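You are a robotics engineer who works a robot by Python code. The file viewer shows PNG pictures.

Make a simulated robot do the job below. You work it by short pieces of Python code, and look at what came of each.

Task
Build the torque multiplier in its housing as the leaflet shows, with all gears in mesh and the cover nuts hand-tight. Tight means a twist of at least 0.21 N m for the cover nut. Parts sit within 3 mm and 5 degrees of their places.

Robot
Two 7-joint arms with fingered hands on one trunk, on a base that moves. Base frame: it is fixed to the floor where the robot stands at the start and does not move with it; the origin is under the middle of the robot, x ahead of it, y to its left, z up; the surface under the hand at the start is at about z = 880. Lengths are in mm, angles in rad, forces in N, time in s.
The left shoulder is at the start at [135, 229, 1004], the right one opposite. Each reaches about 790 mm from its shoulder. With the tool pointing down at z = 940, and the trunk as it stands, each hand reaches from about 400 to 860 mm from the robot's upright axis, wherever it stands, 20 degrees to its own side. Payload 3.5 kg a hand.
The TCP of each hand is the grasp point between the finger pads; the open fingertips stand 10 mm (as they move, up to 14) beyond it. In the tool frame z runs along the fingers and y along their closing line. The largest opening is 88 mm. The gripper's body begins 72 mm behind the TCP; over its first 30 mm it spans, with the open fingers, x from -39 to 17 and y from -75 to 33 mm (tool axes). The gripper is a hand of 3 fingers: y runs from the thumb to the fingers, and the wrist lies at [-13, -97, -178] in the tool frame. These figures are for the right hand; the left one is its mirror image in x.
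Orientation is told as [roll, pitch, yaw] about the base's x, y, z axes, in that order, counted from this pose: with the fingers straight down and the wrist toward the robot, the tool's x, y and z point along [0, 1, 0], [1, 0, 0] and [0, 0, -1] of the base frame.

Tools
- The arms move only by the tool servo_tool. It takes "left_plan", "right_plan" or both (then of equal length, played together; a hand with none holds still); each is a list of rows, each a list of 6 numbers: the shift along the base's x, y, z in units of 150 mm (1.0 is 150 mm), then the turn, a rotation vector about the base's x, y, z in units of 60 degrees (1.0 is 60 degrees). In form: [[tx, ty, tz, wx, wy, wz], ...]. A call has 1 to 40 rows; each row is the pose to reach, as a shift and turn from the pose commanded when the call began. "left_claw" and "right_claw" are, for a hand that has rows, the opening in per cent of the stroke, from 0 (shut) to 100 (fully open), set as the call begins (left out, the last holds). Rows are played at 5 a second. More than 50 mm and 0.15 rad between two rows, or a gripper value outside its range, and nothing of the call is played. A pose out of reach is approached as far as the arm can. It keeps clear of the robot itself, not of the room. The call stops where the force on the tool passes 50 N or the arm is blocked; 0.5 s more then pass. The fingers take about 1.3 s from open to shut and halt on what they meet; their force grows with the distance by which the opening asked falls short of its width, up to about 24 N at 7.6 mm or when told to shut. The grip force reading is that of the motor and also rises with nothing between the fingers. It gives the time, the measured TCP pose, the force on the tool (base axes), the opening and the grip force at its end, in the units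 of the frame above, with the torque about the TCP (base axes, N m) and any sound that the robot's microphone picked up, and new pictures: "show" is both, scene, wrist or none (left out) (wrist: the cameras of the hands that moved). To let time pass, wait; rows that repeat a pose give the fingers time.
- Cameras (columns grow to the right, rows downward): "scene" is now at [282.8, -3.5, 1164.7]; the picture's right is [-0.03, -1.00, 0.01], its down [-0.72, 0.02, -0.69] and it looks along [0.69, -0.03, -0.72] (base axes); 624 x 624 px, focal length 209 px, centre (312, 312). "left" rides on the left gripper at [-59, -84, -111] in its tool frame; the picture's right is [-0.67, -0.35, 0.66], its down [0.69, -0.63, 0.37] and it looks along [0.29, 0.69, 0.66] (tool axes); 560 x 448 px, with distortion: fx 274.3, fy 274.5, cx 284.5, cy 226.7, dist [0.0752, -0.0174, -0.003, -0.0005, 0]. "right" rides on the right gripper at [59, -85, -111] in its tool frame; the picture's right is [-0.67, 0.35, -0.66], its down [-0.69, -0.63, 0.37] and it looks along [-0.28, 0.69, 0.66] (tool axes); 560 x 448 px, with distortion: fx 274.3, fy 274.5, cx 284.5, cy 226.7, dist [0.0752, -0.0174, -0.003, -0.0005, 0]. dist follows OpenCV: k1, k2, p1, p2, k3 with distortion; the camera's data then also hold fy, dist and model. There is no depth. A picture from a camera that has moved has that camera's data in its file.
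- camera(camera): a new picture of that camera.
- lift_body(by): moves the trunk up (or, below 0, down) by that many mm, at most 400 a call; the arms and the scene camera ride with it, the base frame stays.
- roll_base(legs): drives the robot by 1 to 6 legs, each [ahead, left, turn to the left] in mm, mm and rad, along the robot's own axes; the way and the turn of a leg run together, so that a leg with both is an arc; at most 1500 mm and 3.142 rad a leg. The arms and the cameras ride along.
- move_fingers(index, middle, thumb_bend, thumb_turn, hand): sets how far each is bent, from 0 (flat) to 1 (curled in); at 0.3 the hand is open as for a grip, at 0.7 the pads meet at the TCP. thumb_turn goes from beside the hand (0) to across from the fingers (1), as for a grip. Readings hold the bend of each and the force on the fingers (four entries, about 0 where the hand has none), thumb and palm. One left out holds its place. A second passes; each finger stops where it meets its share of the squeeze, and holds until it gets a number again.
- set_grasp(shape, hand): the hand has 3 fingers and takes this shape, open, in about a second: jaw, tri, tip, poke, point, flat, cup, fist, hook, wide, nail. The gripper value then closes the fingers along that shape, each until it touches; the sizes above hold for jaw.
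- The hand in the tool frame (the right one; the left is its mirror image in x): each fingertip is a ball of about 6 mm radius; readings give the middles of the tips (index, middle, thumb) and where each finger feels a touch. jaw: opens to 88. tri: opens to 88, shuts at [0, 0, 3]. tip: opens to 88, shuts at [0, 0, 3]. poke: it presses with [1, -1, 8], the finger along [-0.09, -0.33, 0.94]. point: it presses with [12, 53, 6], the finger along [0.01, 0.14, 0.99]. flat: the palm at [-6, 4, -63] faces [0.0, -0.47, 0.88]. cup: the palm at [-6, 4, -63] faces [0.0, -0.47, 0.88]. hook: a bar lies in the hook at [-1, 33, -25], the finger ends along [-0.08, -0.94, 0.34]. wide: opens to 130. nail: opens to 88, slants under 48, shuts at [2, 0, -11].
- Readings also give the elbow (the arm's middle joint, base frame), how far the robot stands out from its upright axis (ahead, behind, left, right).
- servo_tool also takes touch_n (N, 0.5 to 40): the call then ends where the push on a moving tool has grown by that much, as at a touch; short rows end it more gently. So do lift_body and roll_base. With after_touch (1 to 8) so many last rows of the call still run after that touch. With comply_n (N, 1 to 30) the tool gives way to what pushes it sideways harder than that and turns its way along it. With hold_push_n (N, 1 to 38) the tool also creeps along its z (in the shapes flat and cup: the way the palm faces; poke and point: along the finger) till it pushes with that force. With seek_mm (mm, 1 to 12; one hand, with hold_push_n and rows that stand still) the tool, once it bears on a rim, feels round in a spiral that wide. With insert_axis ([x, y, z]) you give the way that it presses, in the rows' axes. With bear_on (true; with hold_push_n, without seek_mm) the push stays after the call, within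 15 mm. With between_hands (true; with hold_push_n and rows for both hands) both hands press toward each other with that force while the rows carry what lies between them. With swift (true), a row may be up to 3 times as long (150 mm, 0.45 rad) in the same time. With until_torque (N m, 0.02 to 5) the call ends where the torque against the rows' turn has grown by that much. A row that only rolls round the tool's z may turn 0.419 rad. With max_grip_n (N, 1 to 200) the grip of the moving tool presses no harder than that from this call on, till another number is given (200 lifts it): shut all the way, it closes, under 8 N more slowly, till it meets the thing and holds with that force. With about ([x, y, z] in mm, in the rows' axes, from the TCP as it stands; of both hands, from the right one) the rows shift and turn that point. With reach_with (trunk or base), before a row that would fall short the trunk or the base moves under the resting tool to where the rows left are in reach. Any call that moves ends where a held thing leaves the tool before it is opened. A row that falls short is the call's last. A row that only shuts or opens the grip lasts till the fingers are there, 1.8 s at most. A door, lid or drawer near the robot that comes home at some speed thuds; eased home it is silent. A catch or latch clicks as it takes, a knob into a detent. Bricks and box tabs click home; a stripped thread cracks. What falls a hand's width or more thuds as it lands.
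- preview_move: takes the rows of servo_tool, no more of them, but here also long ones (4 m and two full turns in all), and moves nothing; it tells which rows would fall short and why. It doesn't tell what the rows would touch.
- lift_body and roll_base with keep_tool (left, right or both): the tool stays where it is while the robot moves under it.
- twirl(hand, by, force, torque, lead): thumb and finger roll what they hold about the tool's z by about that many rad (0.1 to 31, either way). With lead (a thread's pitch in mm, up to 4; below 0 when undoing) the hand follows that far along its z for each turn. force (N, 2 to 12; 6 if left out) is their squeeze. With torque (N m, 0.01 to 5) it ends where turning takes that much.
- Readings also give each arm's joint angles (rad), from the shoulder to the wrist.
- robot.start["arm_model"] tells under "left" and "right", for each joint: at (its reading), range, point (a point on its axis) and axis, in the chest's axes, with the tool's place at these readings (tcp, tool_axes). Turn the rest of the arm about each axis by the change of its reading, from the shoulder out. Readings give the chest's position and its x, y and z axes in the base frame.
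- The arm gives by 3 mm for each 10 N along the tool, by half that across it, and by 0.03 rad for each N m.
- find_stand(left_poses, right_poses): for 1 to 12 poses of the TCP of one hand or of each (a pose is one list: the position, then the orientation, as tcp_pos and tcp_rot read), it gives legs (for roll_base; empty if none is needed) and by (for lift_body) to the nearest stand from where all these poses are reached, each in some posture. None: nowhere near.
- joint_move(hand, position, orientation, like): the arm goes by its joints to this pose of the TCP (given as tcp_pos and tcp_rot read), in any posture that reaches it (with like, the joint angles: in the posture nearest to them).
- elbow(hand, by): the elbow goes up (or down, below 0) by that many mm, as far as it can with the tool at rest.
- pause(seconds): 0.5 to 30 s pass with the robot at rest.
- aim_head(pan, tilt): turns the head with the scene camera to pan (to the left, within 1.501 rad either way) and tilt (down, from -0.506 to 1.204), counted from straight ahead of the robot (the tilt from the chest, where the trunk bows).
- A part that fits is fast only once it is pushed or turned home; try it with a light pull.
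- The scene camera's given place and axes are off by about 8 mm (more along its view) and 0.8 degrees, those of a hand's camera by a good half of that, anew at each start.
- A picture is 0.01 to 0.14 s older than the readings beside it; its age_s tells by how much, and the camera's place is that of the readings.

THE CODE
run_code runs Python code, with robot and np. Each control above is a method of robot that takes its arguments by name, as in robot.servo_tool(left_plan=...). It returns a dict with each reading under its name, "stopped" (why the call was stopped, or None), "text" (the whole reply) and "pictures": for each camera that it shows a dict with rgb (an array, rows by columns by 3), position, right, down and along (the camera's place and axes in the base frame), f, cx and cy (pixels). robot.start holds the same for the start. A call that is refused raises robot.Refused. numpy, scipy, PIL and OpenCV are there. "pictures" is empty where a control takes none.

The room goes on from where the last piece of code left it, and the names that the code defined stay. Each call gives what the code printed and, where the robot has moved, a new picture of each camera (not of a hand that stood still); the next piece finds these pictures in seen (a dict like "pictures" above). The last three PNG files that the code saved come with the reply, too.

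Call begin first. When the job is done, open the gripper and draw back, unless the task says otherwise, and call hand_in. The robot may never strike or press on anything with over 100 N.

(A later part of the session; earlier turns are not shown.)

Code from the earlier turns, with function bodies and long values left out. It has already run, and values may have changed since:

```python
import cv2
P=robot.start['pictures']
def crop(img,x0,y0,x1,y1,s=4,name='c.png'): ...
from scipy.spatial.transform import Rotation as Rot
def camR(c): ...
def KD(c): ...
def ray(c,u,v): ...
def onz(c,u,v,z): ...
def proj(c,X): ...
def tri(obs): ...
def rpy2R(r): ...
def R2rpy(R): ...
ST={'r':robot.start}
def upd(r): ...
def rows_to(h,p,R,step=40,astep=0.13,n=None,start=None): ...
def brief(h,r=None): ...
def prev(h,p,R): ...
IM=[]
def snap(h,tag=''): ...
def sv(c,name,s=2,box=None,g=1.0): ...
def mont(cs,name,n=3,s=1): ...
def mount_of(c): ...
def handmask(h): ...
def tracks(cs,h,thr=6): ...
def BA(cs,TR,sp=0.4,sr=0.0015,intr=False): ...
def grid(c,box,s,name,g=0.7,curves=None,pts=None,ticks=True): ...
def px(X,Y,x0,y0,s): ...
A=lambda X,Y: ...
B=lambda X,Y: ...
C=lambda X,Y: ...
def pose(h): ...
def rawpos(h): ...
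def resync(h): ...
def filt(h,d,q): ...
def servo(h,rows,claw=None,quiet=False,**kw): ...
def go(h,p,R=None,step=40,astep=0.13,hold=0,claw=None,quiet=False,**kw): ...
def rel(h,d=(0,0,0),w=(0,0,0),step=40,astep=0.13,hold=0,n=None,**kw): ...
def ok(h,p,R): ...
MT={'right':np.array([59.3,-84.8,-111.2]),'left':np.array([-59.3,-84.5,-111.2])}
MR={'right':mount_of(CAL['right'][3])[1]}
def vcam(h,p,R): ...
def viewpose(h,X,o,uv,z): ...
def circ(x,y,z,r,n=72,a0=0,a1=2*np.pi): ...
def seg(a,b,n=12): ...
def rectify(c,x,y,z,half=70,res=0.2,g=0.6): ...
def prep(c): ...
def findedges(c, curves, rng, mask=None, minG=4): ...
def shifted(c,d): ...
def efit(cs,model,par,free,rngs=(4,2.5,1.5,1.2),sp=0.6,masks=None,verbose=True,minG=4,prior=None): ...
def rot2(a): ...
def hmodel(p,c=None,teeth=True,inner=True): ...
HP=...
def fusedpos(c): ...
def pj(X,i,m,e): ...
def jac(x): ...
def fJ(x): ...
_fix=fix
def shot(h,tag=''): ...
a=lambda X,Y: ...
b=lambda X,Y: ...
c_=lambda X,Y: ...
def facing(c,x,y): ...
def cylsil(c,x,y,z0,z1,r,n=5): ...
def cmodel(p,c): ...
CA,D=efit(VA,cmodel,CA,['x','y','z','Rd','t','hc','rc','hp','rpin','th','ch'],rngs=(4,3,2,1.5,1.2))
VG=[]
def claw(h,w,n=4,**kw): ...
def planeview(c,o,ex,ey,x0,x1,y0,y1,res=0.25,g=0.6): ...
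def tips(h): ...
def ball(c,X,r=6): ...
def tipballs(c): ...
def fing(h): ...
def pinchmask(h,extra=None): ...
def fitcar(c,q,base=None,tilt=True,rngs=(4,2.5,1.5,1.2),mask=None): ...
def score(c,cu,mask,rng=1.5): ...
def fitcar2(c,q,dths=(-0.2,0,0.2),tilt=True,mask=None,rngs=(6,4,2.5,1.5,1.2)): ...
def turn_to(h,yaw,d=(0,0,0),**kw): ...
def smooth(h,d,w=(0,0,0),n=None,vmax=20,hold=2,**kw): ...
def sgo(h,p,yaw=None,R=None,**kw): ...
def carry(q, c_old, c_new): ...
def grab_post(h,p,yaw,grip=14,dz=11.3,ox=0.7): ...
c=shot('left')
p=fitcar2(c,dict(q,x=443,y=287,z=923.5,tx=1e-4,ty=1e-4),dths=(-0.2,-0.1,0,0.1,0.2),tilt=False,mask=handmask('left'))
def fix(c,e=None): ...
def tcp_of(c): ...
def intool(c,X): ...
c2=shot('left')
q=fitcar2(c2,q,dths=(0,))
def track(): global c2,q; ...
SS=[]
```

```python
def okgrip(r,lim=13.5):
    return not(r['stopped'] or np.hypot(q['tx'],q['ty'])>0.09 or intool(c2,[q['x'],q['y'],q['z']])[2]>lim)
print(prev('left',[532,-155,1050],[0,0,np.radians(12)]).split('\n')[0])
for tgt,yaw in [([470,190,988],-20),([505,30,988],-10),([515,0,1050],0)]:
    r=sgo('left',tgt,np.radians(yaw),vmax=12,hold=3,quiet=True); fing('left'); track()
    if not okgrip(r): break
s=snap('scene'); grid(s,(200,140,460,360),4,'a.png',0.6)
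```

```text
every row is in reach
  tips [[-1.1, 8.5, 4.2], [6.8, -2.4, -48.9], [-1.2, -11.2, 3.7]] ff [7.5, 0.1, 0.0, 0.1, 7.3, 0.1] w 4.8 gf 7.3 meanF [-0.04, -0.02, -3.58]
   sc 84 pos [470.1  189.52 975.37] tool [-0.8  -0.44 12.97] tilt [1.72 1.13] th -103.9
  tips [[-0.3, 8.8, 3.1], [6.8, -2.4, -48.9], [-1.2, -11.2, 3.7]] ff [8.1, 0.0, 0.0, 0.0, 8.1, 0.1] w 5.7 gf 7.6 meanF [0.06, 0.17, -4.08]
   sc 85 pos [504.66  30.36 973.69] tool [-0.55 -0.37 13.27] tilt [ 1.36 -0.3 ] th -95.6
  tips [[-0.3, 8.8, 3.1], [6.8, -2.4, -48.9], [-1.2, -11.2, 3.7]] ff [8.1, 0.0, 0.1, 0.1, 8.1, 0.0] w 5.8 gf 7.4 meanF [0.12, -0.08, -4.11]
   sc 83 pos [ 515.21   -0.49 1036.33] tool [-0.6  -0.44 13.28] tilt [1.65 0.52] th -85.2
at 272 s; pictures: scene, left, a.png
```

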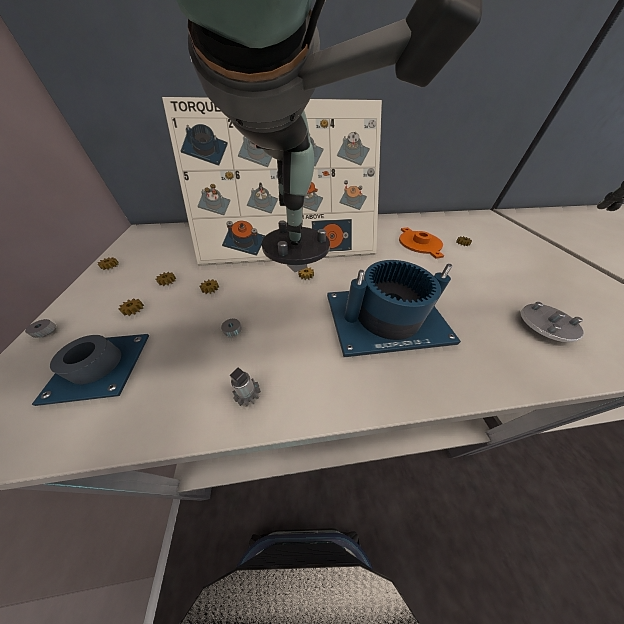

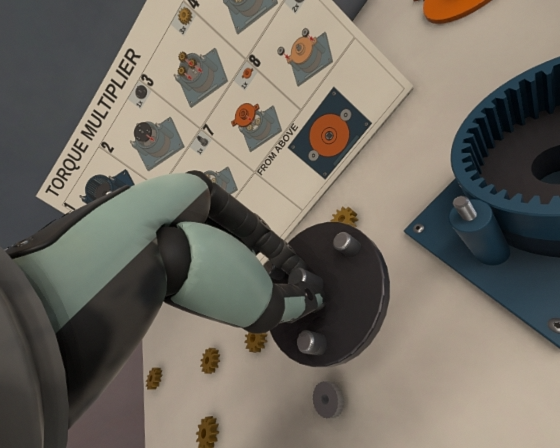

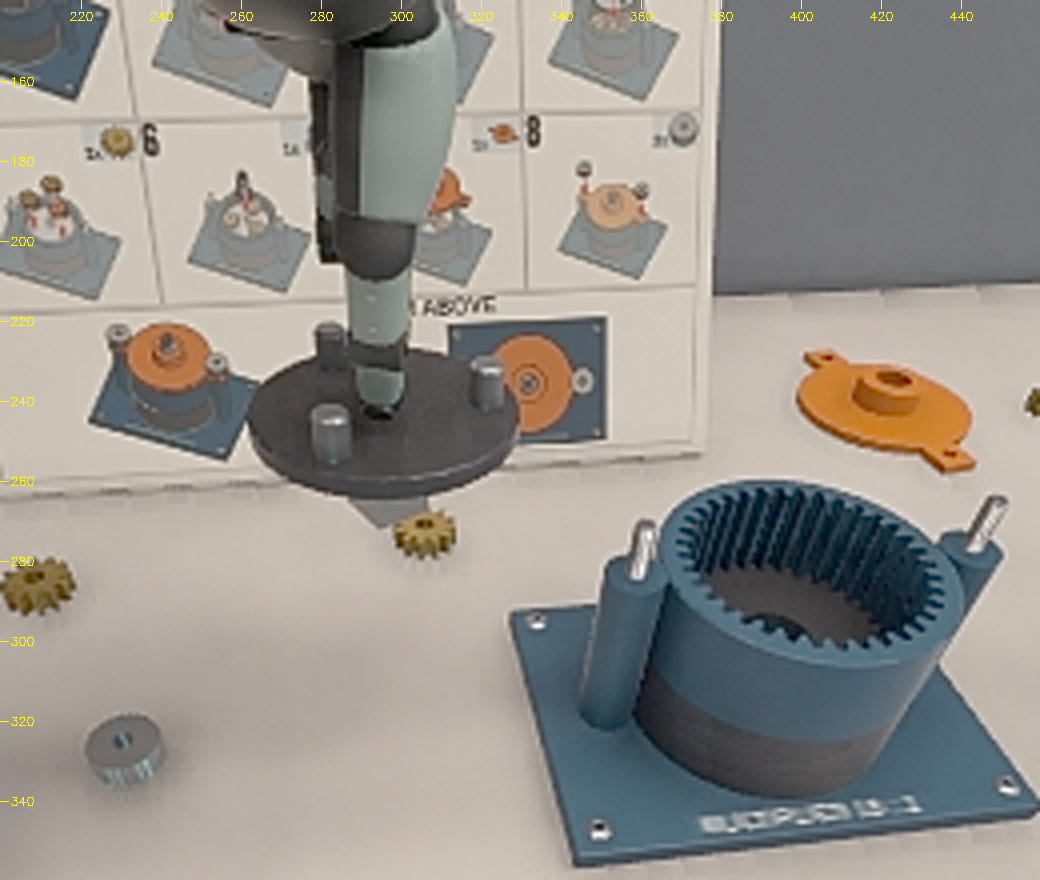

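```python
def hull_mask(c,X,m,dil=4):
    q_=proj(c,X); hm_=np.zeros_like(m); cv2.fillConvexPoly(hm_,cv2.convexHull(np.round(q_).astype(np.int32)),255)
    hm_=cv2.dilate(hm_,np.ones((2*dil+1,2*dil+1),np.uint8)); m=m.copy(); m[hm_>0]=0; return m
def hvis(p,c,inner=False):
    cu=hmodel(p,c,True,inner); 
    return cu
def loc(c,mask,rngs=(4,2.5,1.5,1.2),inner=False,verbose=True):
    # hide plate edges behind the barrel
    cu=hmodel(HP,c,True,inner); k0=6 if inner else 5
    body=np.vstack([circ(HP['x'],HP['y'],z,HP['Ro']) for z in(888,HP['zt'])]); hull=cv2.convexHull(proj(c,body).astype(np.float32))
    out=cu[:k0]+cu[k0+4:]
    for s_ in cu[k0:k0+4]:
        v=np.array([cv2.pointPolygonTest(hull,tuple(map(float,u)),True)<-4 for u in proj(c,s_)])
        for run in np.split(np.arange(len(v)),np.where(np.diff(v))[0]+1):
            if v[run[0]] and len(run)>1: out.append(s_[run])
    X=np.vstack(out); ln=np.cumsum([len(a) for a in out])[:-1]
    o=np.array([HP['x'],HP['y'],HP['zt']])
    def model(p,c_): return np.split((X-o)@rot2(p['a']).T+o+[p['dx'],p['dy'],p['dz']],ln)
    k,_=efit([c],model,dict(dx=0.,dy=0.,dz=0.,a=0.),['dx','dy','dz'],rngs=rngs,sp=0,masks=[mask],verbose=False)
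    d=-np.array([k['dx'],k['dy'],k['dz']]); e=shifted(c,d); e['p']=c['p']+d
    if verbose: print('   loc shift',d,'sc',round(score(e,out,mask)),'tcp',e['p'])
    return e
def carmask(c,q,m=None):
    m=pinchmask(c['hand']) if m is None else m
    return hull_mask(c,np.vstack([circ(q['x'],q['y'],q['z']+dz,r_) for dz,r_ in((0,40),(-7,40),(12,35),(-42,15))]),m)
r=sgo('left',[532.5,-154.5,1058],np.radians(11.5),vmax=12,hold=3); fing('left'); track()
r=smooth('left',[0,0,-45],vmax=8,hold=3); fing('left'); track()
cl=loc(c2,carmask(c2,q)); d=cl['p']-c2['p']; print('carrier rel housing',np.array([q['x'],q['y'],q['z']])+d-[HP['x'],HP['y'],0])
grid(cl,(220,150,500,420),4,'a.png',0.6,hmodel(HP,inner=False))
```

```text
left t 277.1 pos [532.8, -155.2, 1057.0] rot [0.001, -0.003, 0.197] F [-0.5, 0.0, -4.2] M [0.0, 0.01, -0.02] w 5.8 gf 7.8 stop None
  tips [[-0.3, 8.8, 3.1], [6.8, -2.4, -48.9], [-1.2, -11.2, 3.7]] ff [8.2, 0.1, 0.0, 0.0, 8.2, 0.0] w 5.8 gf 7.8 meanF [-0.15, -0.19, -3.79]
   sc 92 pos [ 532.32 -155.63 1044.21] tool [-0.96 -1.03 13.23] tilt [0.59 1.01] th -74.4
left t 279.6 pos [532.1, -156.1, 1013.0] rot [0.004, 0.005, 0.207] F [0.5, -0.2, -4.4] M [0.01, 0.0, 0.02] w 5.8 gf 8.0 stop None
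  tips [[-0.3, 8.8, 3.1], [6.8, -2.4, -48.9], [-1.2, -11.2, 3.7]] ff [8.2, 0.1, 0.0, 0.0, 8.1, 0.0] w 5.8 gf 8.0 meanF [0.0, 0.37, -4.26]
   sc 89 pos [ 531.85 -156.6   999.77] tool [-0.96 -1.01 13.37] tilt [0.68 1.72] th -73.9
   loc shift [-0.44 -0.29 -0.42] sc 249 tcp [ 532.29 -155.79 1012.72]
carrier rel housing [ -0.39  -1.89 999.35]
at 280 s; pictures: scene, left, a.png
```

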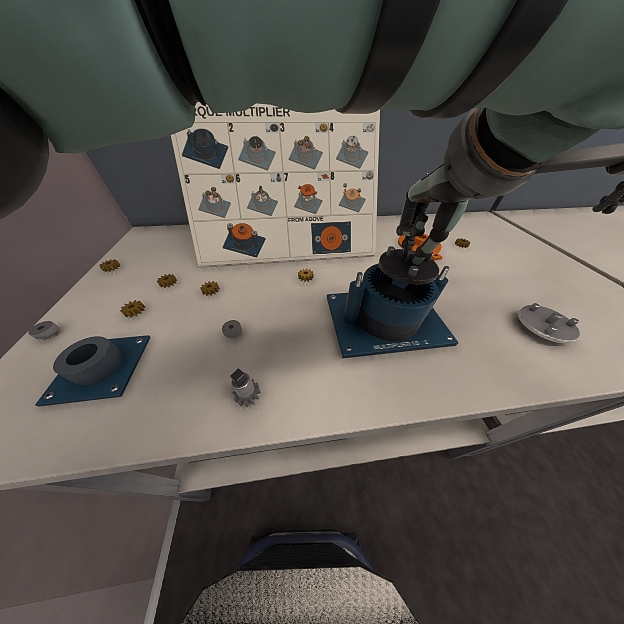

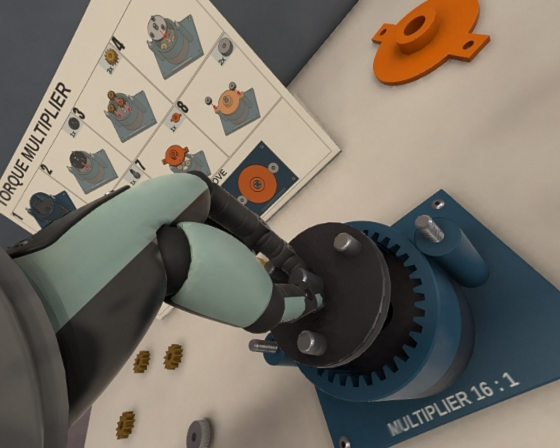

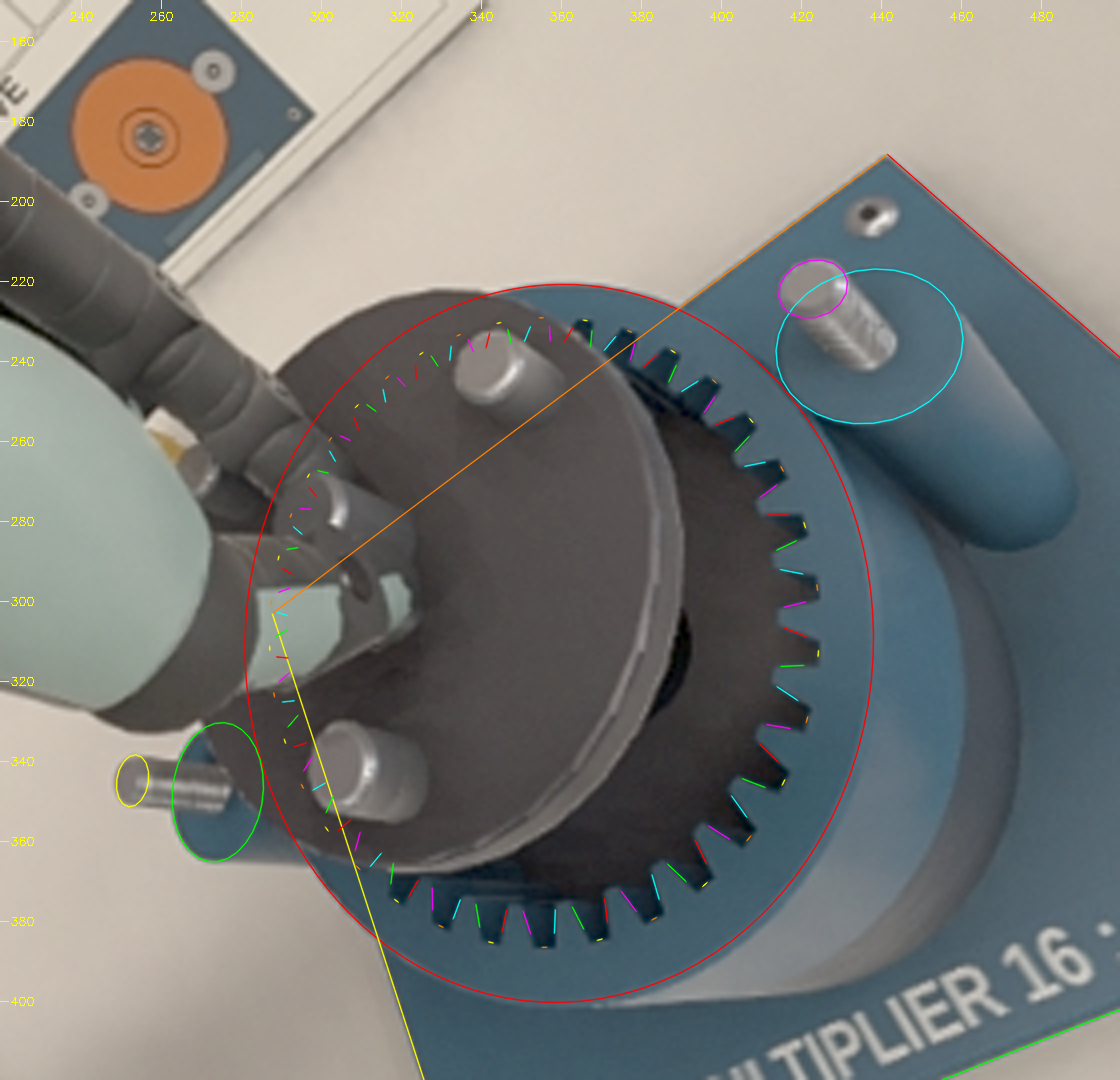

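```python
def relc(verbose=True):
    cl=loc(c2,carmask(c2,q),verbose=False); d=cl['p']-c2['p']; v=np.array([q['x'],q['y'],q['z']])+d-[HP['x'],HP['y'],0]
    if verbose: print('   rel housing',v,'shift',d)
    return v
smooth('left',[0.3,1.7,-22],[-q['tx']*0.8,-q['ty']*0.8,0],vmax=6,hold=3,quiet=True); fing('left'); track(); v=relc()
for z in(968,958,948):
    # aim the point 20 mm under the disc
    e=v[:2]+20*np.array([-q['ty'],q['tx']])
    rel('left',[-e[0],-e[1],0],hold=1,quiet=True)
    r=rel('left',[0,0,z-v[2]],step=2.5,hold=3,touch_n=2,quiet=True); fing('left'); track(); v=relc()
    if r['stopped']: break
```

```text
tips [[-0.3, 8.8, 3.1], [6.8, -2.4, -48.9], [-2.1, -10.0, 2.9]] ff [8.0, 0.1, 0.0, 0.0, 8.2, 0.0] w 5.5 gf 8.2 meanF [0.22, 0.24, -4.3]
   sc 83 pos [ 532.13 -154.52  977.56] tool [-1.22 -0.91 13.24] tilt [ 0.97 -0.5 ] th -71.2
   rel housing [  0.17  -0.03 977.27] shift [-0.16 -0.52 -0.29]
  tips [[-0.3, 8.8, 3.1], [6.8, -2.4, -48.9], [-0.8, -9.4, 3.2]] ff [8.2, 0.0, 0.0, 0.0, 8.2, 0.1] w 5.4 gf 8.0 meanF [0.12, -0.1, -4.06]
   sc 82 pos [ 531.71 -155.78  968.7 ] tool [-1.35 -1.02 12.87] tilt [ 0.54 -0.97] th -72.8
   rel housing [ -0.41  -0.92 968.63] shift [-0.32 -0.14 -0.07]
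  tips [[-0.3, 8.8, 3.1], [6.8, -2.4, -48.9], [-0.8, -9.4, 3.2]] ff [8.3, 0.1, 0.1, 0.1, 8.2, 0.0] w 5.4 gf 7.9 meanF [-0.59, -0.15, -4.36]
   sc 65 pos [ 531.86 -154.36  957.33] tool [-1.41 -1.16 13.  ] tilt [ 0.58 -0.89] th -72.8
   rel housing [ -0.22  -0.03 957.54] shift [-0.28 -0.67  0.21]
  tips [[-0.3, 8.8, 3.1], [6.8, -2.4, -48.9], [-0.8, -9.4, 3.2]] ff [8.1, 0.0, 0.0, 0.0, 8.3, 0.0] w 5.4 gf 7.2 meanF [0.25, 0.23, -3.85]
   sc 58 pos [ 532.69 -153.99  947.31] tool [-0.98 -0.54 13.7 ] tilt [ 1.01 -1.29] th -73.1
   rel housing [  0.1    0.59 947.77] shift [-0.79 -0.43  0.46]
at 288 s; pictures: scene, left
```

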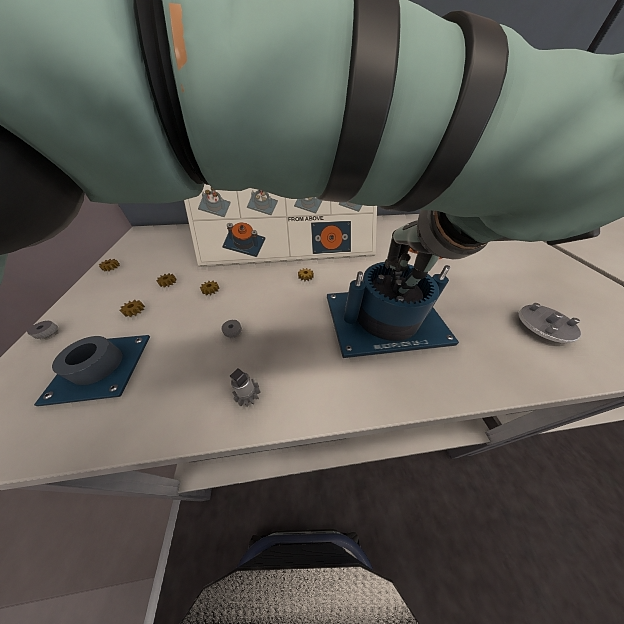

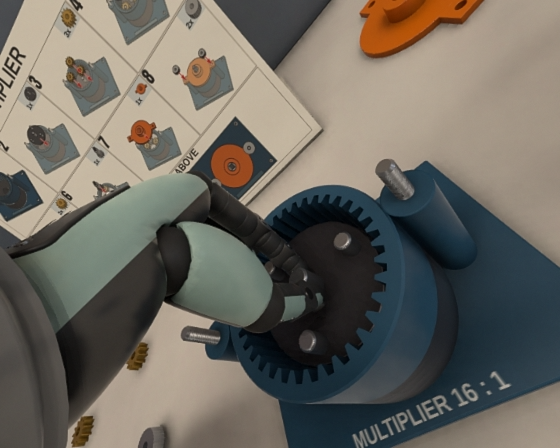

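```python
rel('left',[-0.3,-0.7,0],hold=1,quiet=True)
r=rel('left',[0,0,-16],step=1.5,hold=3,touch_n=3); fing('left')
r=upd(robot.pause(seconds=0.5)); fing('left'); track(); v=relc()
grid(c2,(220,180,440,400),4,'a.png',0.5,cmodel(q,c2))
```

```text
left t 291.5 pos [530.9, -154.3, 945.9] rot [-0.017, -0.023, 0.205] F [0.5, 0.5, -1.5] M [-0.03, 0.01, -0.02] w 5.5 gf 8.2 stop None
  tips [[-0.3, 8.8, 3.1], [6.8, -2.4, -48.9], [-0.8, -9.4, 3.2]] ff [8.7, 0.1, 0.1, 0.1, 7.8, 0.0] w 5.5 gf 8.2 meanF [0.77, 0.04, -1.72]
  tips [[-0.3, 8.8, 3.1], [6.8, -2.4, -48.9], [-0.8, -9.4, 3.2]] ff [8.7, 0.0, 0.0, 0.0, 7.7, 0.0] w 5.5 gf 8.5 meanF [0.75, 0.51, -1.6]
   sc 52 pos [ 532.3  -155.83  932.75] tool [-0.93 -0.45 13.48] tilt [ 0.94 -0.12] th -73.1
   rel housing [  0.18  -0.05 932.49] shift [-0.32  0.77 -0.26]
at 292 s; pictures: scene, left, a.png
```

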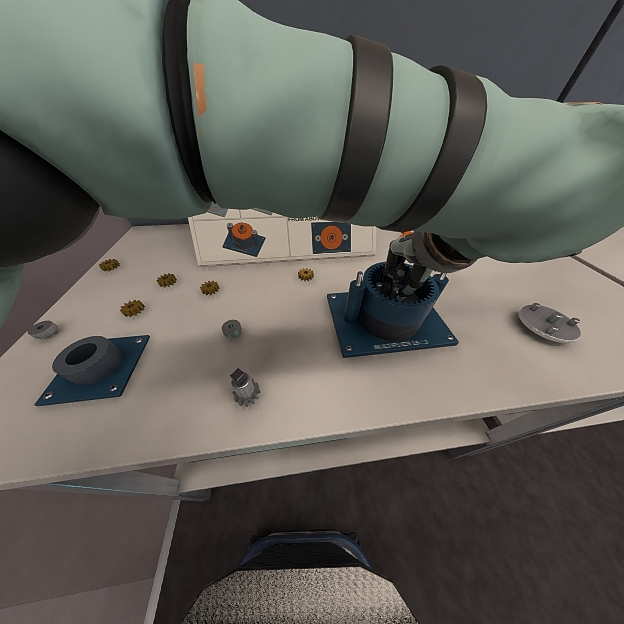

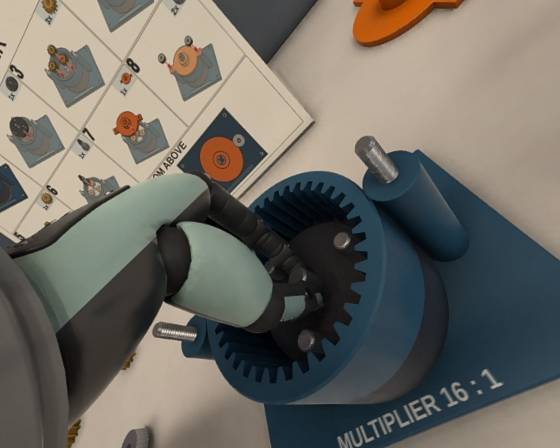

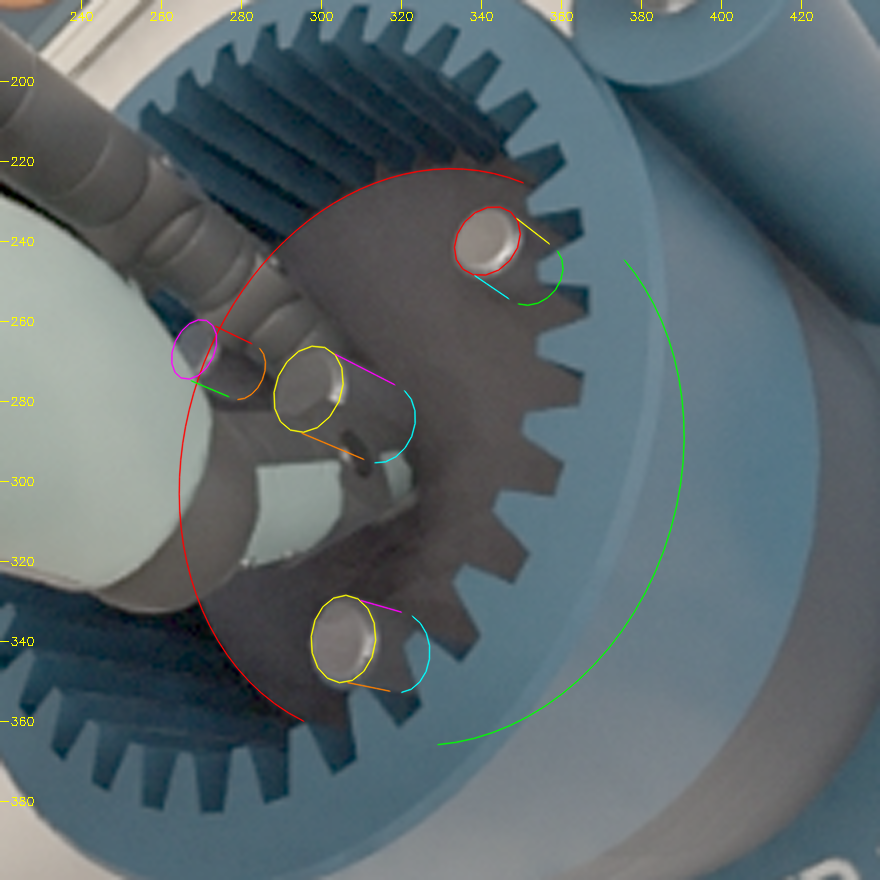

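```python
rel('left',[0,0,-0.7],hold=1,quiet=True); claw('left',21,7); fing('left')
rel('left',[0,0,60],step=10,quiet=True)
def pinmodel(p,c):
    x,y,z=p['x'],p['y'],p['z']; cu=[circ(x,y,z+p['hc'],p['rc']-p['ch'],20)]
    for k in range(3):
        t=p['th']+k*2*np.pi/3; cu.append(circ(x+p['Rp']*np.cos(t),y+p['Rp']*np.sin(t),z+p['hp'],p['rpin']-p['ch'],20))
    return cu
W=[]
for o,z in(([0,0.1,0.1],1020),([0,0.1,-0.8],1020),([0,0.05,-1.6],1020)):
    p_,R=viewpose('left',[532,-155,945],o,(410,240),z)
    if ok('left',p_,R):
        go('left',p_,R,hold=2,quiet=True); W.append(loc(shot('left'),handmask('left')))
CA2=dict(CA,x=HP['x'],y=HP['y'],z=932.5,th=np.radians(-73.2))
for c in W: k,_=efit([c],pinmodel,CA2,['x','y','z','th'],rngs=(2,1.5,1.2),sp=0); print(np.degrees(k['th']))
CA2,_=efit(W,pinmodel,CA2,['x','y','z','th'],rngs=(2,1.5,1.2),sp=0); print(np.degrees(CA2['th']))
mont([grid(c,(310,140,510,340),4,None,0.5,pinmodel(CA2,c)) for c in W],'m.png',2)
```

```text
tips [[0.0, 16.2, 3.6], [7.0, -3.0, -40.2], [0.9, -16.8, 3.0]] ff [0.0, 0.1, 0.0, 0.0, 0.0, 0.1] w 17.6 gf 0.0 meanF [0.19, 0.0, -0.14]
Traceback (most recent call last):
  File "code51", line 11, in <module>
    p_,R=viewpose('left',[532,-155,945],o,(410,240),z)
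         ~~~~~~~~^^^^^^^^^^^^^^^^^^^^^^^^^^^^^^^^^^^^^
  File "code12", line 8, in viewpose
    R=rpy2R(o); c=vcam(h,np.array([0,0,z]),R); Y=onz(c,*uv,X[2]); return np.array([X[0]-Y[0],X[1]-Y[1],z]),R
                  ~~~~^^^^^^^^^^^^^^^^^^^^^^^
  File "code12", line 6, in vcam
    c=dict(P[h]); c['hand']=h; c['position']=np.array(p)+R@MT[h]; c['right'],c['down'],c['along']=MR[h]@R.T; return fix(c)
                                                                                                                    ~~~^^^
  File "code46", line 7, in fix
    Rf=Rot.from_matrix([c['tcp'][1],camR(c).T@MR[h]]).mean().as_matrix()
                        ~^^^^^^^
KeyError: 'tcp'
at 297 s; pictures: scene, left
```

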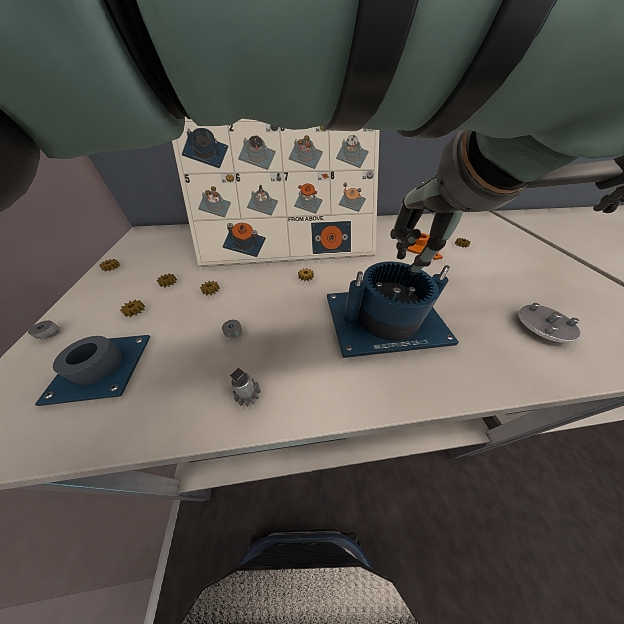

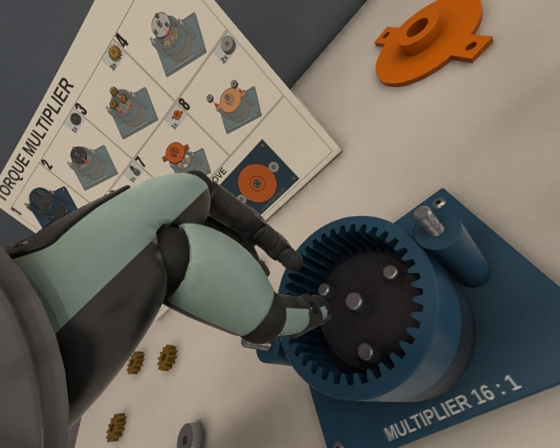

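```python
def vcam(h,p,R):
    c=dict(P[h]); c['hand']=h; c['position']=np.array(p)+R@MT[h]; c['right'],c['down'],c['along']=MR[h]@R.T; c['tcp']=(np.array(p,float),R); return fix(c)
def handmask(h):
    m=np.full((448,560),255,np.uint8)
    poly=np.array([(0,240),(120,180),(200,165),(275,200),(312,250),(310,280),(335,300),(340,335),(300,360),(250,362),(170,320),(100,448),(0,448)])
    if ST['r'][h+'_gripper_width']>50: poly=np.array([(0,240),(120,180),(200,165),(295,205),(300,260),(300,305),(375,365),(375,400),(340,405),(250,360),(170,320),(100,448),(0,448)])
    if h=='right': poly=np.c_[569-poly[:,0]+2,poly[:,1]-4]; poly[poly[:,1]>440,1]=448
    cv2.fillPoly(m,[poly.astype(np.int32)],0); return m
rel('left',[0,0,15],quiet=True)
W=[]
for o,z in(([0,0.1,0.1],1020),([0,0.1,-0.8],1020),([0,0.05,-1.6],1020)):
    p_,R=viewpose('left',[532,-155,945],o,(410,240),z)
    if ok('left',p_,R):
        go('left',p_,R,hold=2,quiet=True); W.append(loc(shot('left'),handmask('left')))
CA2=dict(CA,x=HP['x'],y=HP['y'],z=932.5,th=np.radians(-73.2))
for c in W: k,_=efit([c],pinmodel,CA2,['x','y','z','th'],rngs=(2,1.5,1.2),sp=0); print(np.degrees(k['th']))
CA2,_=efit(W,pinmodel,CA2,['x','y','z','th'],rngs=(2,1.5,1.2),sp=0); print(np.degrees(CA2['th']))
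mont([grid(c,(310,140,510,340),4,None,0.5,pinmodel(CA2,c)) for c in W],'m.png',2)
```

```text
loc shift [-0.07 -0.56 -0.17] sc 439 tcp [ 517.93 -103.   1020.35]
   loc shift [ 0.16 -0.04 -0.09] sc 483 tcp [ 564.64 -110.67 1019.58]
   loc shift [-0.4  -0.55  0.85] sc 433 tcp [ 586.17 -144.47 1019.16]
{'x': 532.293, 'y': -155.085, 'z': 930.776, 'th': -1.281} med 0.394 n [84]
-73.42024158075114
{'x': 532.472, 'y': -156.125, 'z': 929.843, 'th': -1.282} med 0.453 n [83]
-73.42778475309127
{'x': 532.198, 'y': -155.695, 'z': 931.738, 'th': -1.285} med 0.348 n [67]
-73.60972797114086
{'x': 532.094, 'y': -155.403, 'z': 931.667, 'th': -1.28} med 0.439 n [84, 81, 69]
-73.31038442614825
at 303 s; pictures: scene, left, m.png
```

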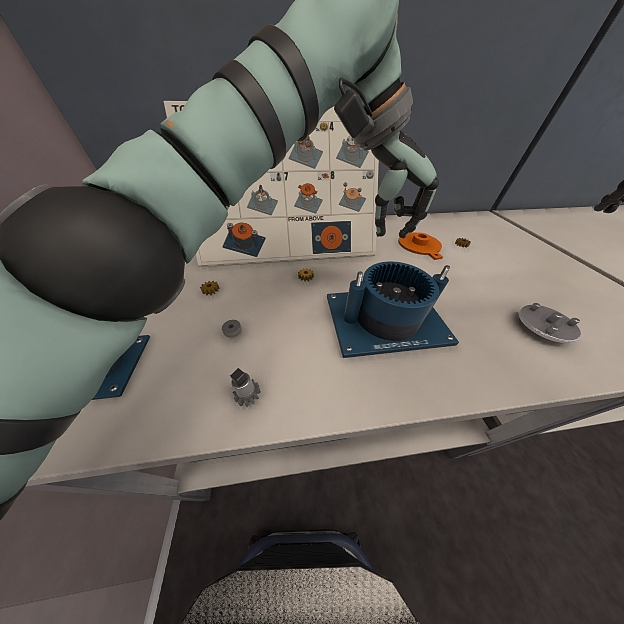

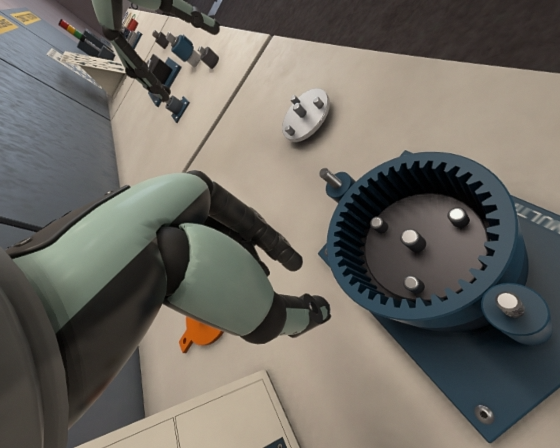

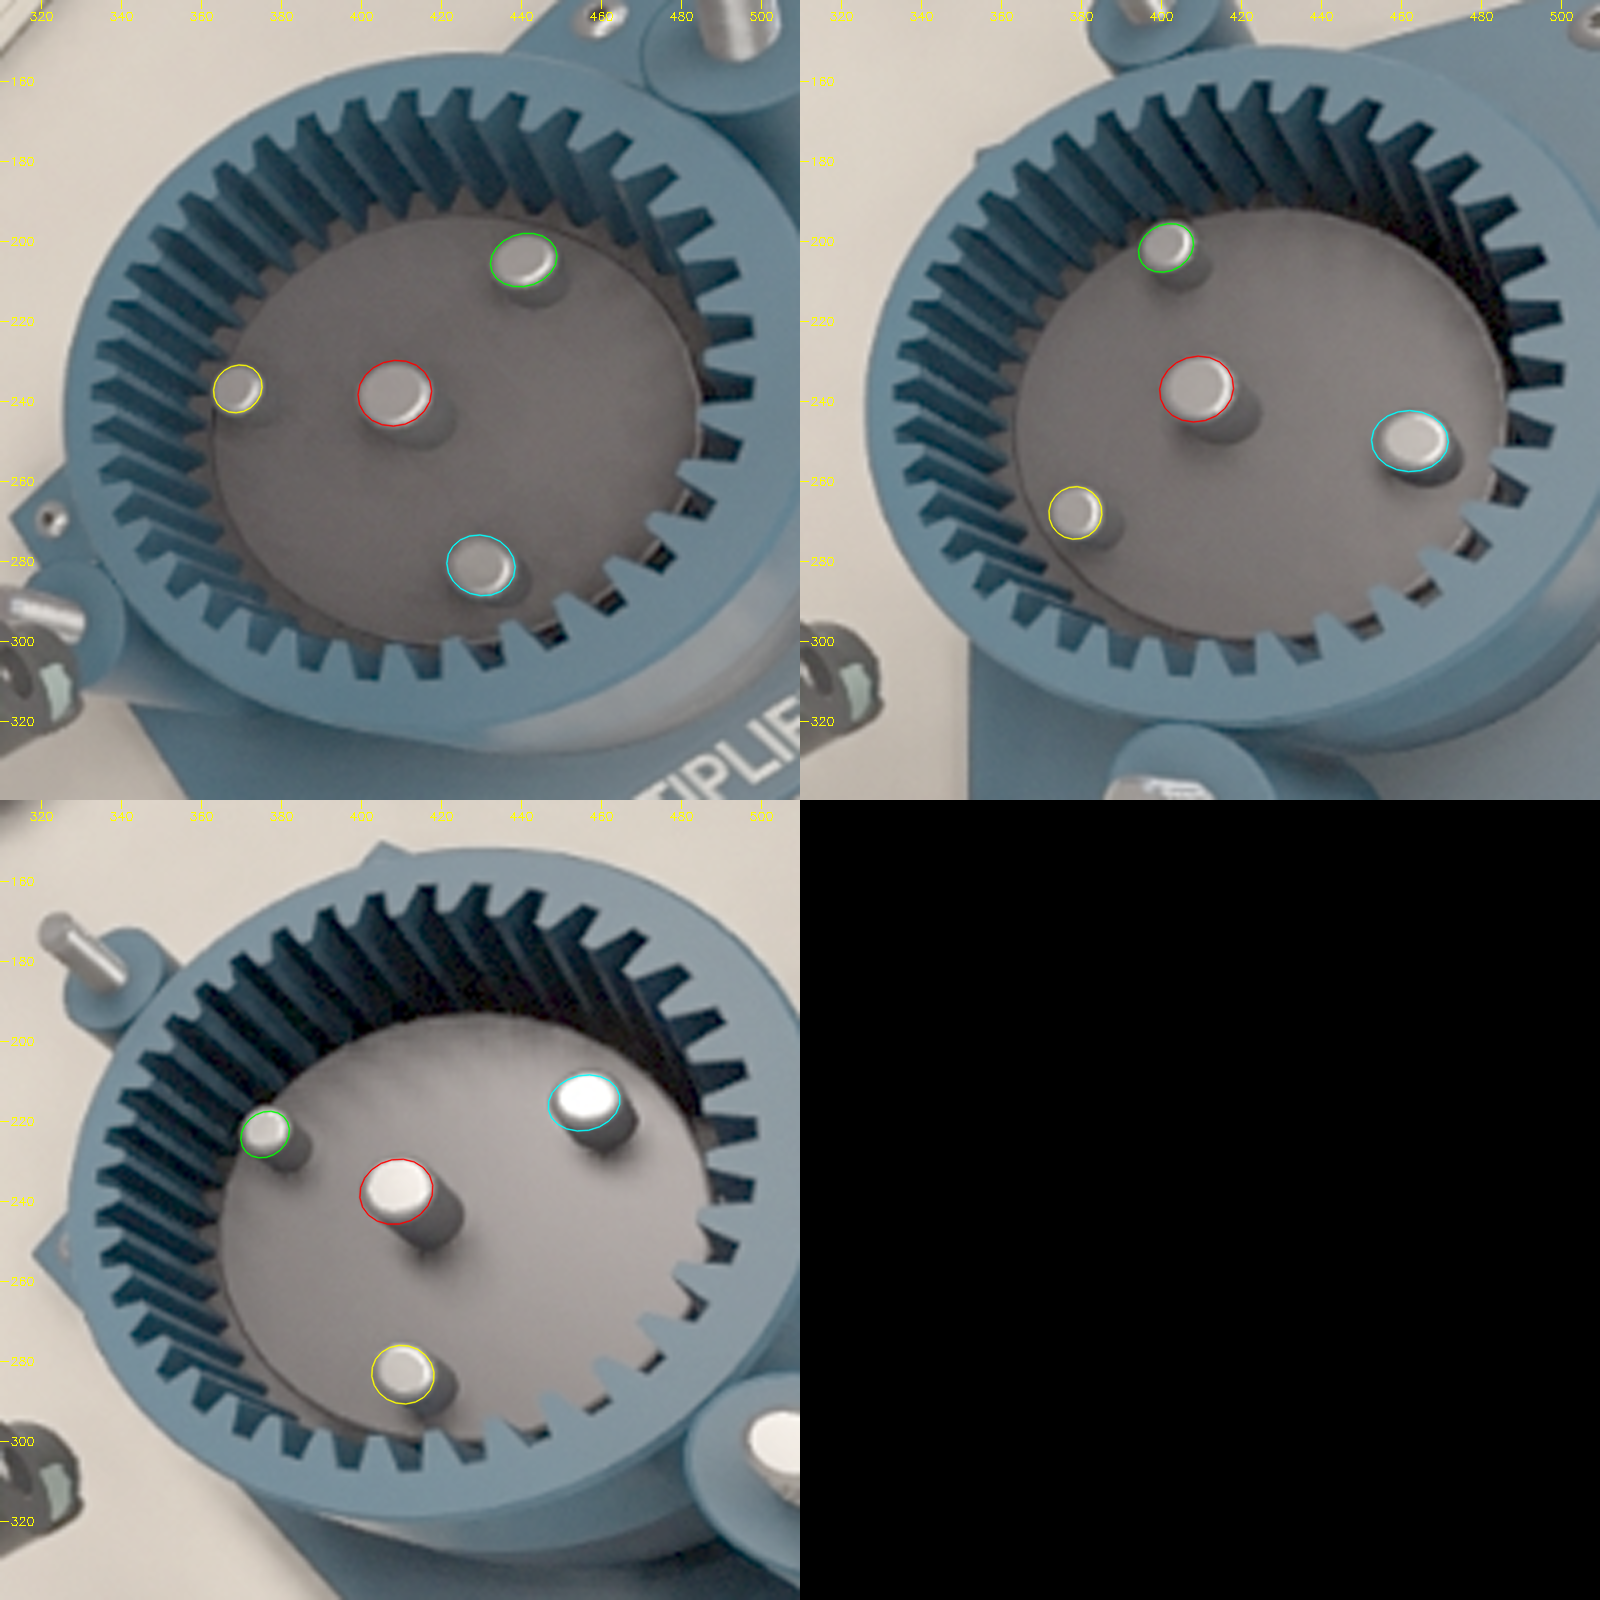

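```python
GT=dict(h=12.0,rb=5.15,w=[1.6,1.65,1.5,1.1,0.5])
RR=[11.9,13.6,15,16.3,17.45]
def gout(w=None):
    w=GT['w'] if w is None else w
    t=[(r,-a) for r,a in zip(RR,w)]+[(r,a) for r,a in zip(RR[::-1],w[::-1])]
    t=np.c_[np.array(t),np.zeros(len(t))]
    return [t@rot2(k*np.pi/6).T for k in range(12)]
def gR(p): return Rot.from_rotvec([p.get('tx',0),p.get('ty',0),0]).as_matrix()@rot2(p['th'])
def gW(p,X): return X@gR(p).T+[p['x'],p['y'],p['z']]
def gsil(c,p,s=6,h=None):
    h=GT['h'] if h is None else h
    O=np.vstack(gout()); a=proj(c,gW(p,O)); b=proj(c,gW(p,O-[0,0,h])); lo=np.floor(np.minimum(a.min(0),b.min(0)))-4; hi=np.ceil(np.maximum(a.max(0),b.max(0)))+4
    m=np.zeros((int((hi-lo)[1]*s),int((hi-lo)[0]*s)),np.uint8); T=lambda u:np.round((u-lo)*s*16).astype(np.int32)
    cv2.fillPoly(m,[T(a)],255,8,4); cv2.fillPoly(m,[T(b)],255,8,4)
    for i in range(len(O)): j=(i+1)%len(O); cv2.fillConvexPoly(m,T(np.array([a[i],a[j],b[j],b[i]])),255,8,4)
    return m,lo,s
def gcurves(c,p,hole=True,top=False):
    m,lo,s=gsil(c,p); dt=cv2.distanceTransform(m,cv2.DIST_L2,3)/s; out=[]
    def add(L,force=False):
        u=(proj(c,gW(p,L))-lo)*s; v=dt[np.round(u[:,1]).astype(int),np.round(u[:,0]).astype(int)]<0.35
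        if force: v[:]=True
        for run in np.split(np.arange(len(v)),np.where(np.diff(v))[0]+1):
            if v[run[0]] and len(run)>1: out.append(L[run])
    h=GT['h']
    for k,t in enumerate(gout()):
        for fl in(t[:5],t[5:]):
            L=np.array([np.interp(np.linspace(0.5,3.6,6),np.arange(5),fl[:,a] if fl[0,0]**2+fl[0,1]**2<200 else fl[::-1,a]) for a in range(3)]).T
            add(L,top); add(L-[0,0,h])
        for e in(t[4],t[5]): add(seg(e-[0,0,1.5],e-[0,0,h-1.5],5))
        add(circ(0,0,0,11.9,2,k*np.pi/6+0.2,k*np.pi/6+0.32),top)
    if hole: out.append(circ(0,0,0,GT['rb'],36))
    return out
def yellow(c):
    if '_y' not in c:
        im=cv2.GaussianBlur(c['rgb'].astype(np.float32),(0,0),0.5); v=(im[...,0]-im[...,2])/(im[...,0]+im[...,2]+12)
        c['_y']=np.clip((v-0.2)/0.2,0,1)
    return c['_y']
def gcoarse(c,p,mask=None,rad=10,dths=None):
    Y=yellow(c)*2-1
    if mask is not None: Y=Y*(mask>0)
    Y=cv2.copyMakeBorder(Y.astype(np.float32),100,100,100,100,cv2.BORDER_CONSTANT,value=0); best=None
    for d in (np.radians(np.arange(-15,15,2.5)) if dths is None else dths):
        k=dict(p,th=p['th']+d); m,lo,s=gsil(c,k); H,W_=m.shape; t=cv2.resize(np.roll(m,(s//2,s//2),(0,1)).astype(np.float32)/255,(W_//s,H//s),interpolation=cv2.INTER_AREA)
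        x0,y0=int(lo[0])+100-rad,int(lo[1])+100-rad
        r=cv2.matchTemplate(Y[y0:y0+t.shape[0]+2*rad,x0:x0+t.shape[1]+2*rad],t,cv2.TM_CCORR); iy,ix=np.unravel_index(r.argmax(),r.shape)
        if best is None or r.max()>best[0]: best=(r.max(),k,ix-rad,iy-rad)
    _,k,dx,dy=best; u=proj(c,[k['x'],k['y'],k['z']])[0]+[dx,dy]; X=onz(c,*u,k['z']); return dict(k,x=X[0],y=X[1])
def gfit(cs,p,free=('x','y','th'),masks=None,coarse=True,rad=10,sp=0,prior=None,top=False,verbose=True,dths=None,rngs=(1.5,1.2)):
    p=dict(p); p.setdefault('tx',0.); p.setdefault('ty',0.); p.setdefault('th',0.)
    if coarse: p=gcoarse(cs[0],p,None if masks is None else masks[0],rad,dths)
    for it in range(2):
        L={id(c):gcurves(c,p,top=top) for c in cs}
        mdl=lambda k,c:[gW(k,a) for a in L[id(c)]]
        p,D=efit(cs,mdl,p,list(free),rngs=rngs,sp=sp,masks=masks,verbose=False,prior=prior)
    c=cs[0]; cu=mdl(p,c); 
    if verbose: print('   gear sc',round(score(shifted(c,D[0]),cu,None if masks is None else masks[0])),'pos',np.round([p['x'],p['y'],p['z']],2),'th',round(np.degrees(p['th']),1),'tilt',np.degrees([p['tx'],p['ty']]),'tool',intool(c,[p['x'],p['y'],p['z']]))
    return p
def gshow(c,p,half=45,s=8,extra=[],g=0.6):
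    u=proj(c,[p['x'],p['y'],p['z']-5])[0]; u=np.clip(u,half,[560-half,448-half]).astype(int)
    return grid(c,(u[0]-half,u[1]-half,u[0]+half,u[1]+half),s,None,g,[gW(p,a) for a in gcurves(c,p)]+extra)
VG=[fix(c['raw']) for c in VG]
g4=dict(x=557.3,y=303.7,z=892,th=0)
for c in VG: k=gfit([c],g4)
k=gfit(VG,k,('x','y','z','th'),sp=0.5)
k3=gfit([VG[1]],dict(x=611,y=182,z=892,th=0))
mont([gshow(c,k) for c in VG]+[gshow(VG[1],k3)],'m.png',3,0.8)
```

```text
gear sc 158 pos [557.31 303.65 892.  ] th 6.3 tilt [0. 0.] tool [-10.78  20.93  48.93]
   gear sc 152 pos [557.35 303.29 892.  ] th 6.5 tilt [0. 0.] tool [-10.12  19.34  46.73]
   gear sc 42 pos [559.62 305.33 888.02] th 6.4 tilt [0. 0.] tool [-7.95 21.31 52.91]
   gear sc 131 pos [614.02 182.15 892.  ] th -13.6 tilt [0. 0.] tool [-142.46   38.64   47.16]
at 303 s; pictures: m.png
```

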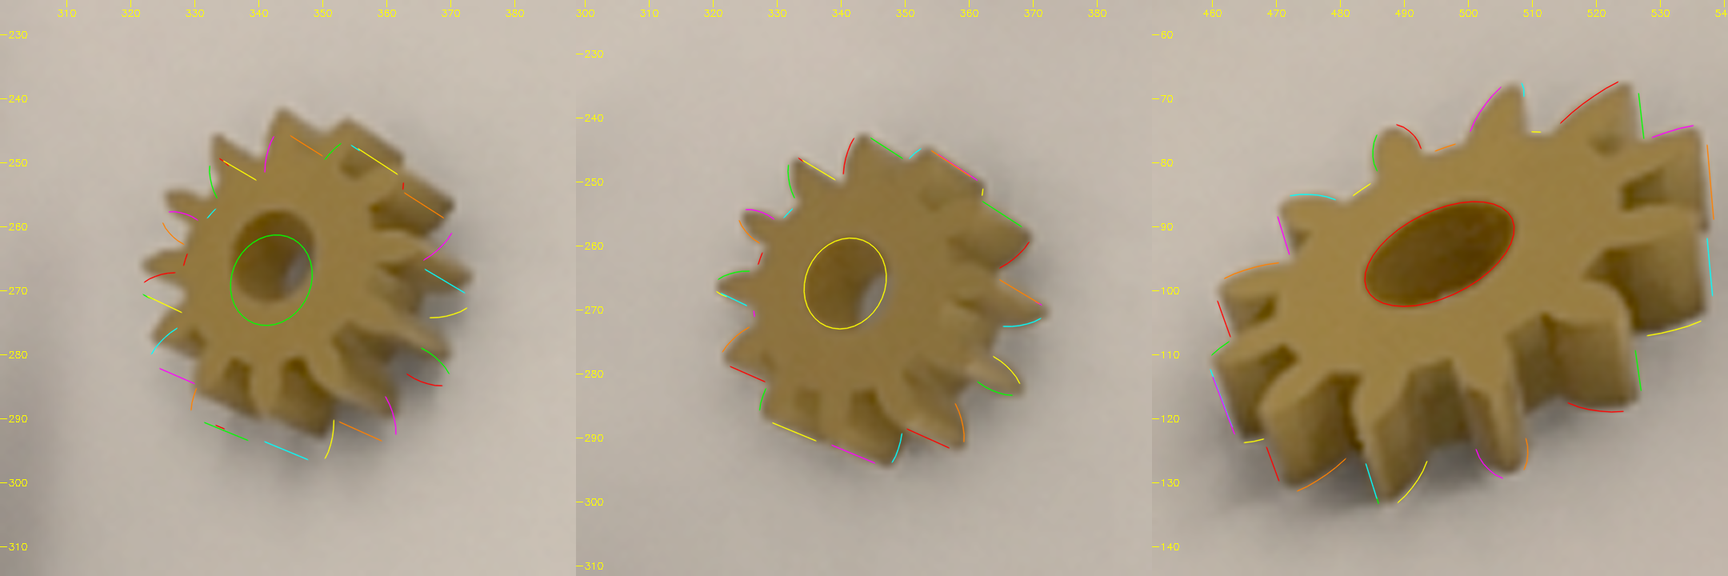

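```python
ka=gfit([VG[0]],g4);kb=gfit([VG[1]],g4)
sets=[(VG[0],ka),(VG[1],kb),(VG[1],k3)]
def deform(L,p):
    r=np.hypot(L[:,0],L[:,1]); a=np.arctan2(L[:,1],L[:,0]); k=np.round(a/(np.pi/6))*np.pi/6; u=r*np.cos(a-k); v=r*np.sin(a-k)
    hole=r<8
    u2=u+p['dr']; v2=v+np.sign(v)*(p['dw0']+p['dw1']*(u-15)/2.5)
    O=np.c_[u2*np.cos(k)-v2*np.sin(k),u2*np.sin(k)+v2*np.cos(k),L[:,2]*p['hs']]
    O[hole]=L[hole]*[p['bs'],p['bs'],1]; return O
for c,k in sets:
    L=gcurves(c,k); mdl=lambda p,c:[gW(p,deform(a,p)) for a in L]
    pp,_=efit([c],mdl,dict(k,dr=0.,dw0=0.,dw1=0.,hs=1.,bs=1.),['x','y','th','dr','dw0','dw1','hs','bs'],rngs=(1.5,1.2,1.2),sp=0)
```

```text
gear sc 158 pos [557.31 303.65 892.  ] th 6.3 tilt [0. 0.] tool [-10.78  20.93  48.93]
   gear sc 152 pos [557.35 303.29 892.  ] th 6.5 tilt [0. 0.] tool [-10.12  19.34  46.73]
{'x': 557.296, 'y': 303.673, 'th': 0.11, 'dr': -0.346, 'dw0': -0.029, 'dw1': -0.066, 'hs': 0.989, 'bs': 0.985} med 0.093 n [190]
{'x': 557.349, 'y': 303.279, 'th': 0.111, 'dr': -0.372, 'dw0': -0.017, 'dw1': -0.14, 'hs': 0.988, 'bs': 0.983} med 0.111 n [192]
{'x': 613.977, 'y': 182.161, 'th': -0.236, 'dr': -0.383, 'dw0': 0.006, 'dw1': -0.066, 'hs': 0.977, 'bs': 0.99} med 0.093 n [176]
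at 303 s; pictures: none, as the robot has not moved
```

```python
RR=[11.55,13.25,14.65,15.95,17.1]; GT.update(h=11.85,rb=5.07,w=[1.65,1.68,1.48,1.03,0.42])
def wrap(a,per): return (a+per/2)%per-per/2
def SX(h): return 1 if h=='left' else -1
def near_yaw(th,pref,off=0): return pref+wrap(th+off-pref,np.pi/6)
def gear_hover(h,g,pref,off=14.3,z=925,w=30,ph=0):
    yaw=near_yaw(g['th'],pref,ph); R=rpy2R([0,0,yaw]); p=np.array([g['x'],g['y'],z])+SX(h)*off*R[:,0]
    print('yaw',np.degrees(yaw),prev(h,p-[0,0,z-891],R).split('\n')[0][:200])
    go(h,[p[0],p[1],max(z+30,min(pose(h)[0][2],1010))],R,quiet=True,claw=w/88*100); go(h,p,R,hold=2,quiet=True)
    c=shot(h); g=gfit([c],dict(g,z=892),masks=[handmask(h)],rad=14); return c,g
go('left',[540,0,1030],[0,0,-0.7],quiet=True)
c,g=gear_hover('left',ka,np.radians(-20)); fing('left')
sv(gshow(c,g,60,7,tipballs(c)),'a.png',1)
```

```text
yaw -23.691268914691683 every row is in reach
   gear sc 168 pos [556.5  303.19 892.  ] th 6.3 tilt [0. 0.] tool [-15.13  -0.83  33.33]
  tips [[-0.3, 21.3, 4.8], [7.0, -3.0, -40.2], [1.1, -21.0, 2.7]] ff [0.0, 0.1, 0.0, 0.1, 0.1, 0.0] w 24.7 gf 0.0 meanF [0.25, -0.13, -0.63]
at 310 s; pictures: scene, left, a.png
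```

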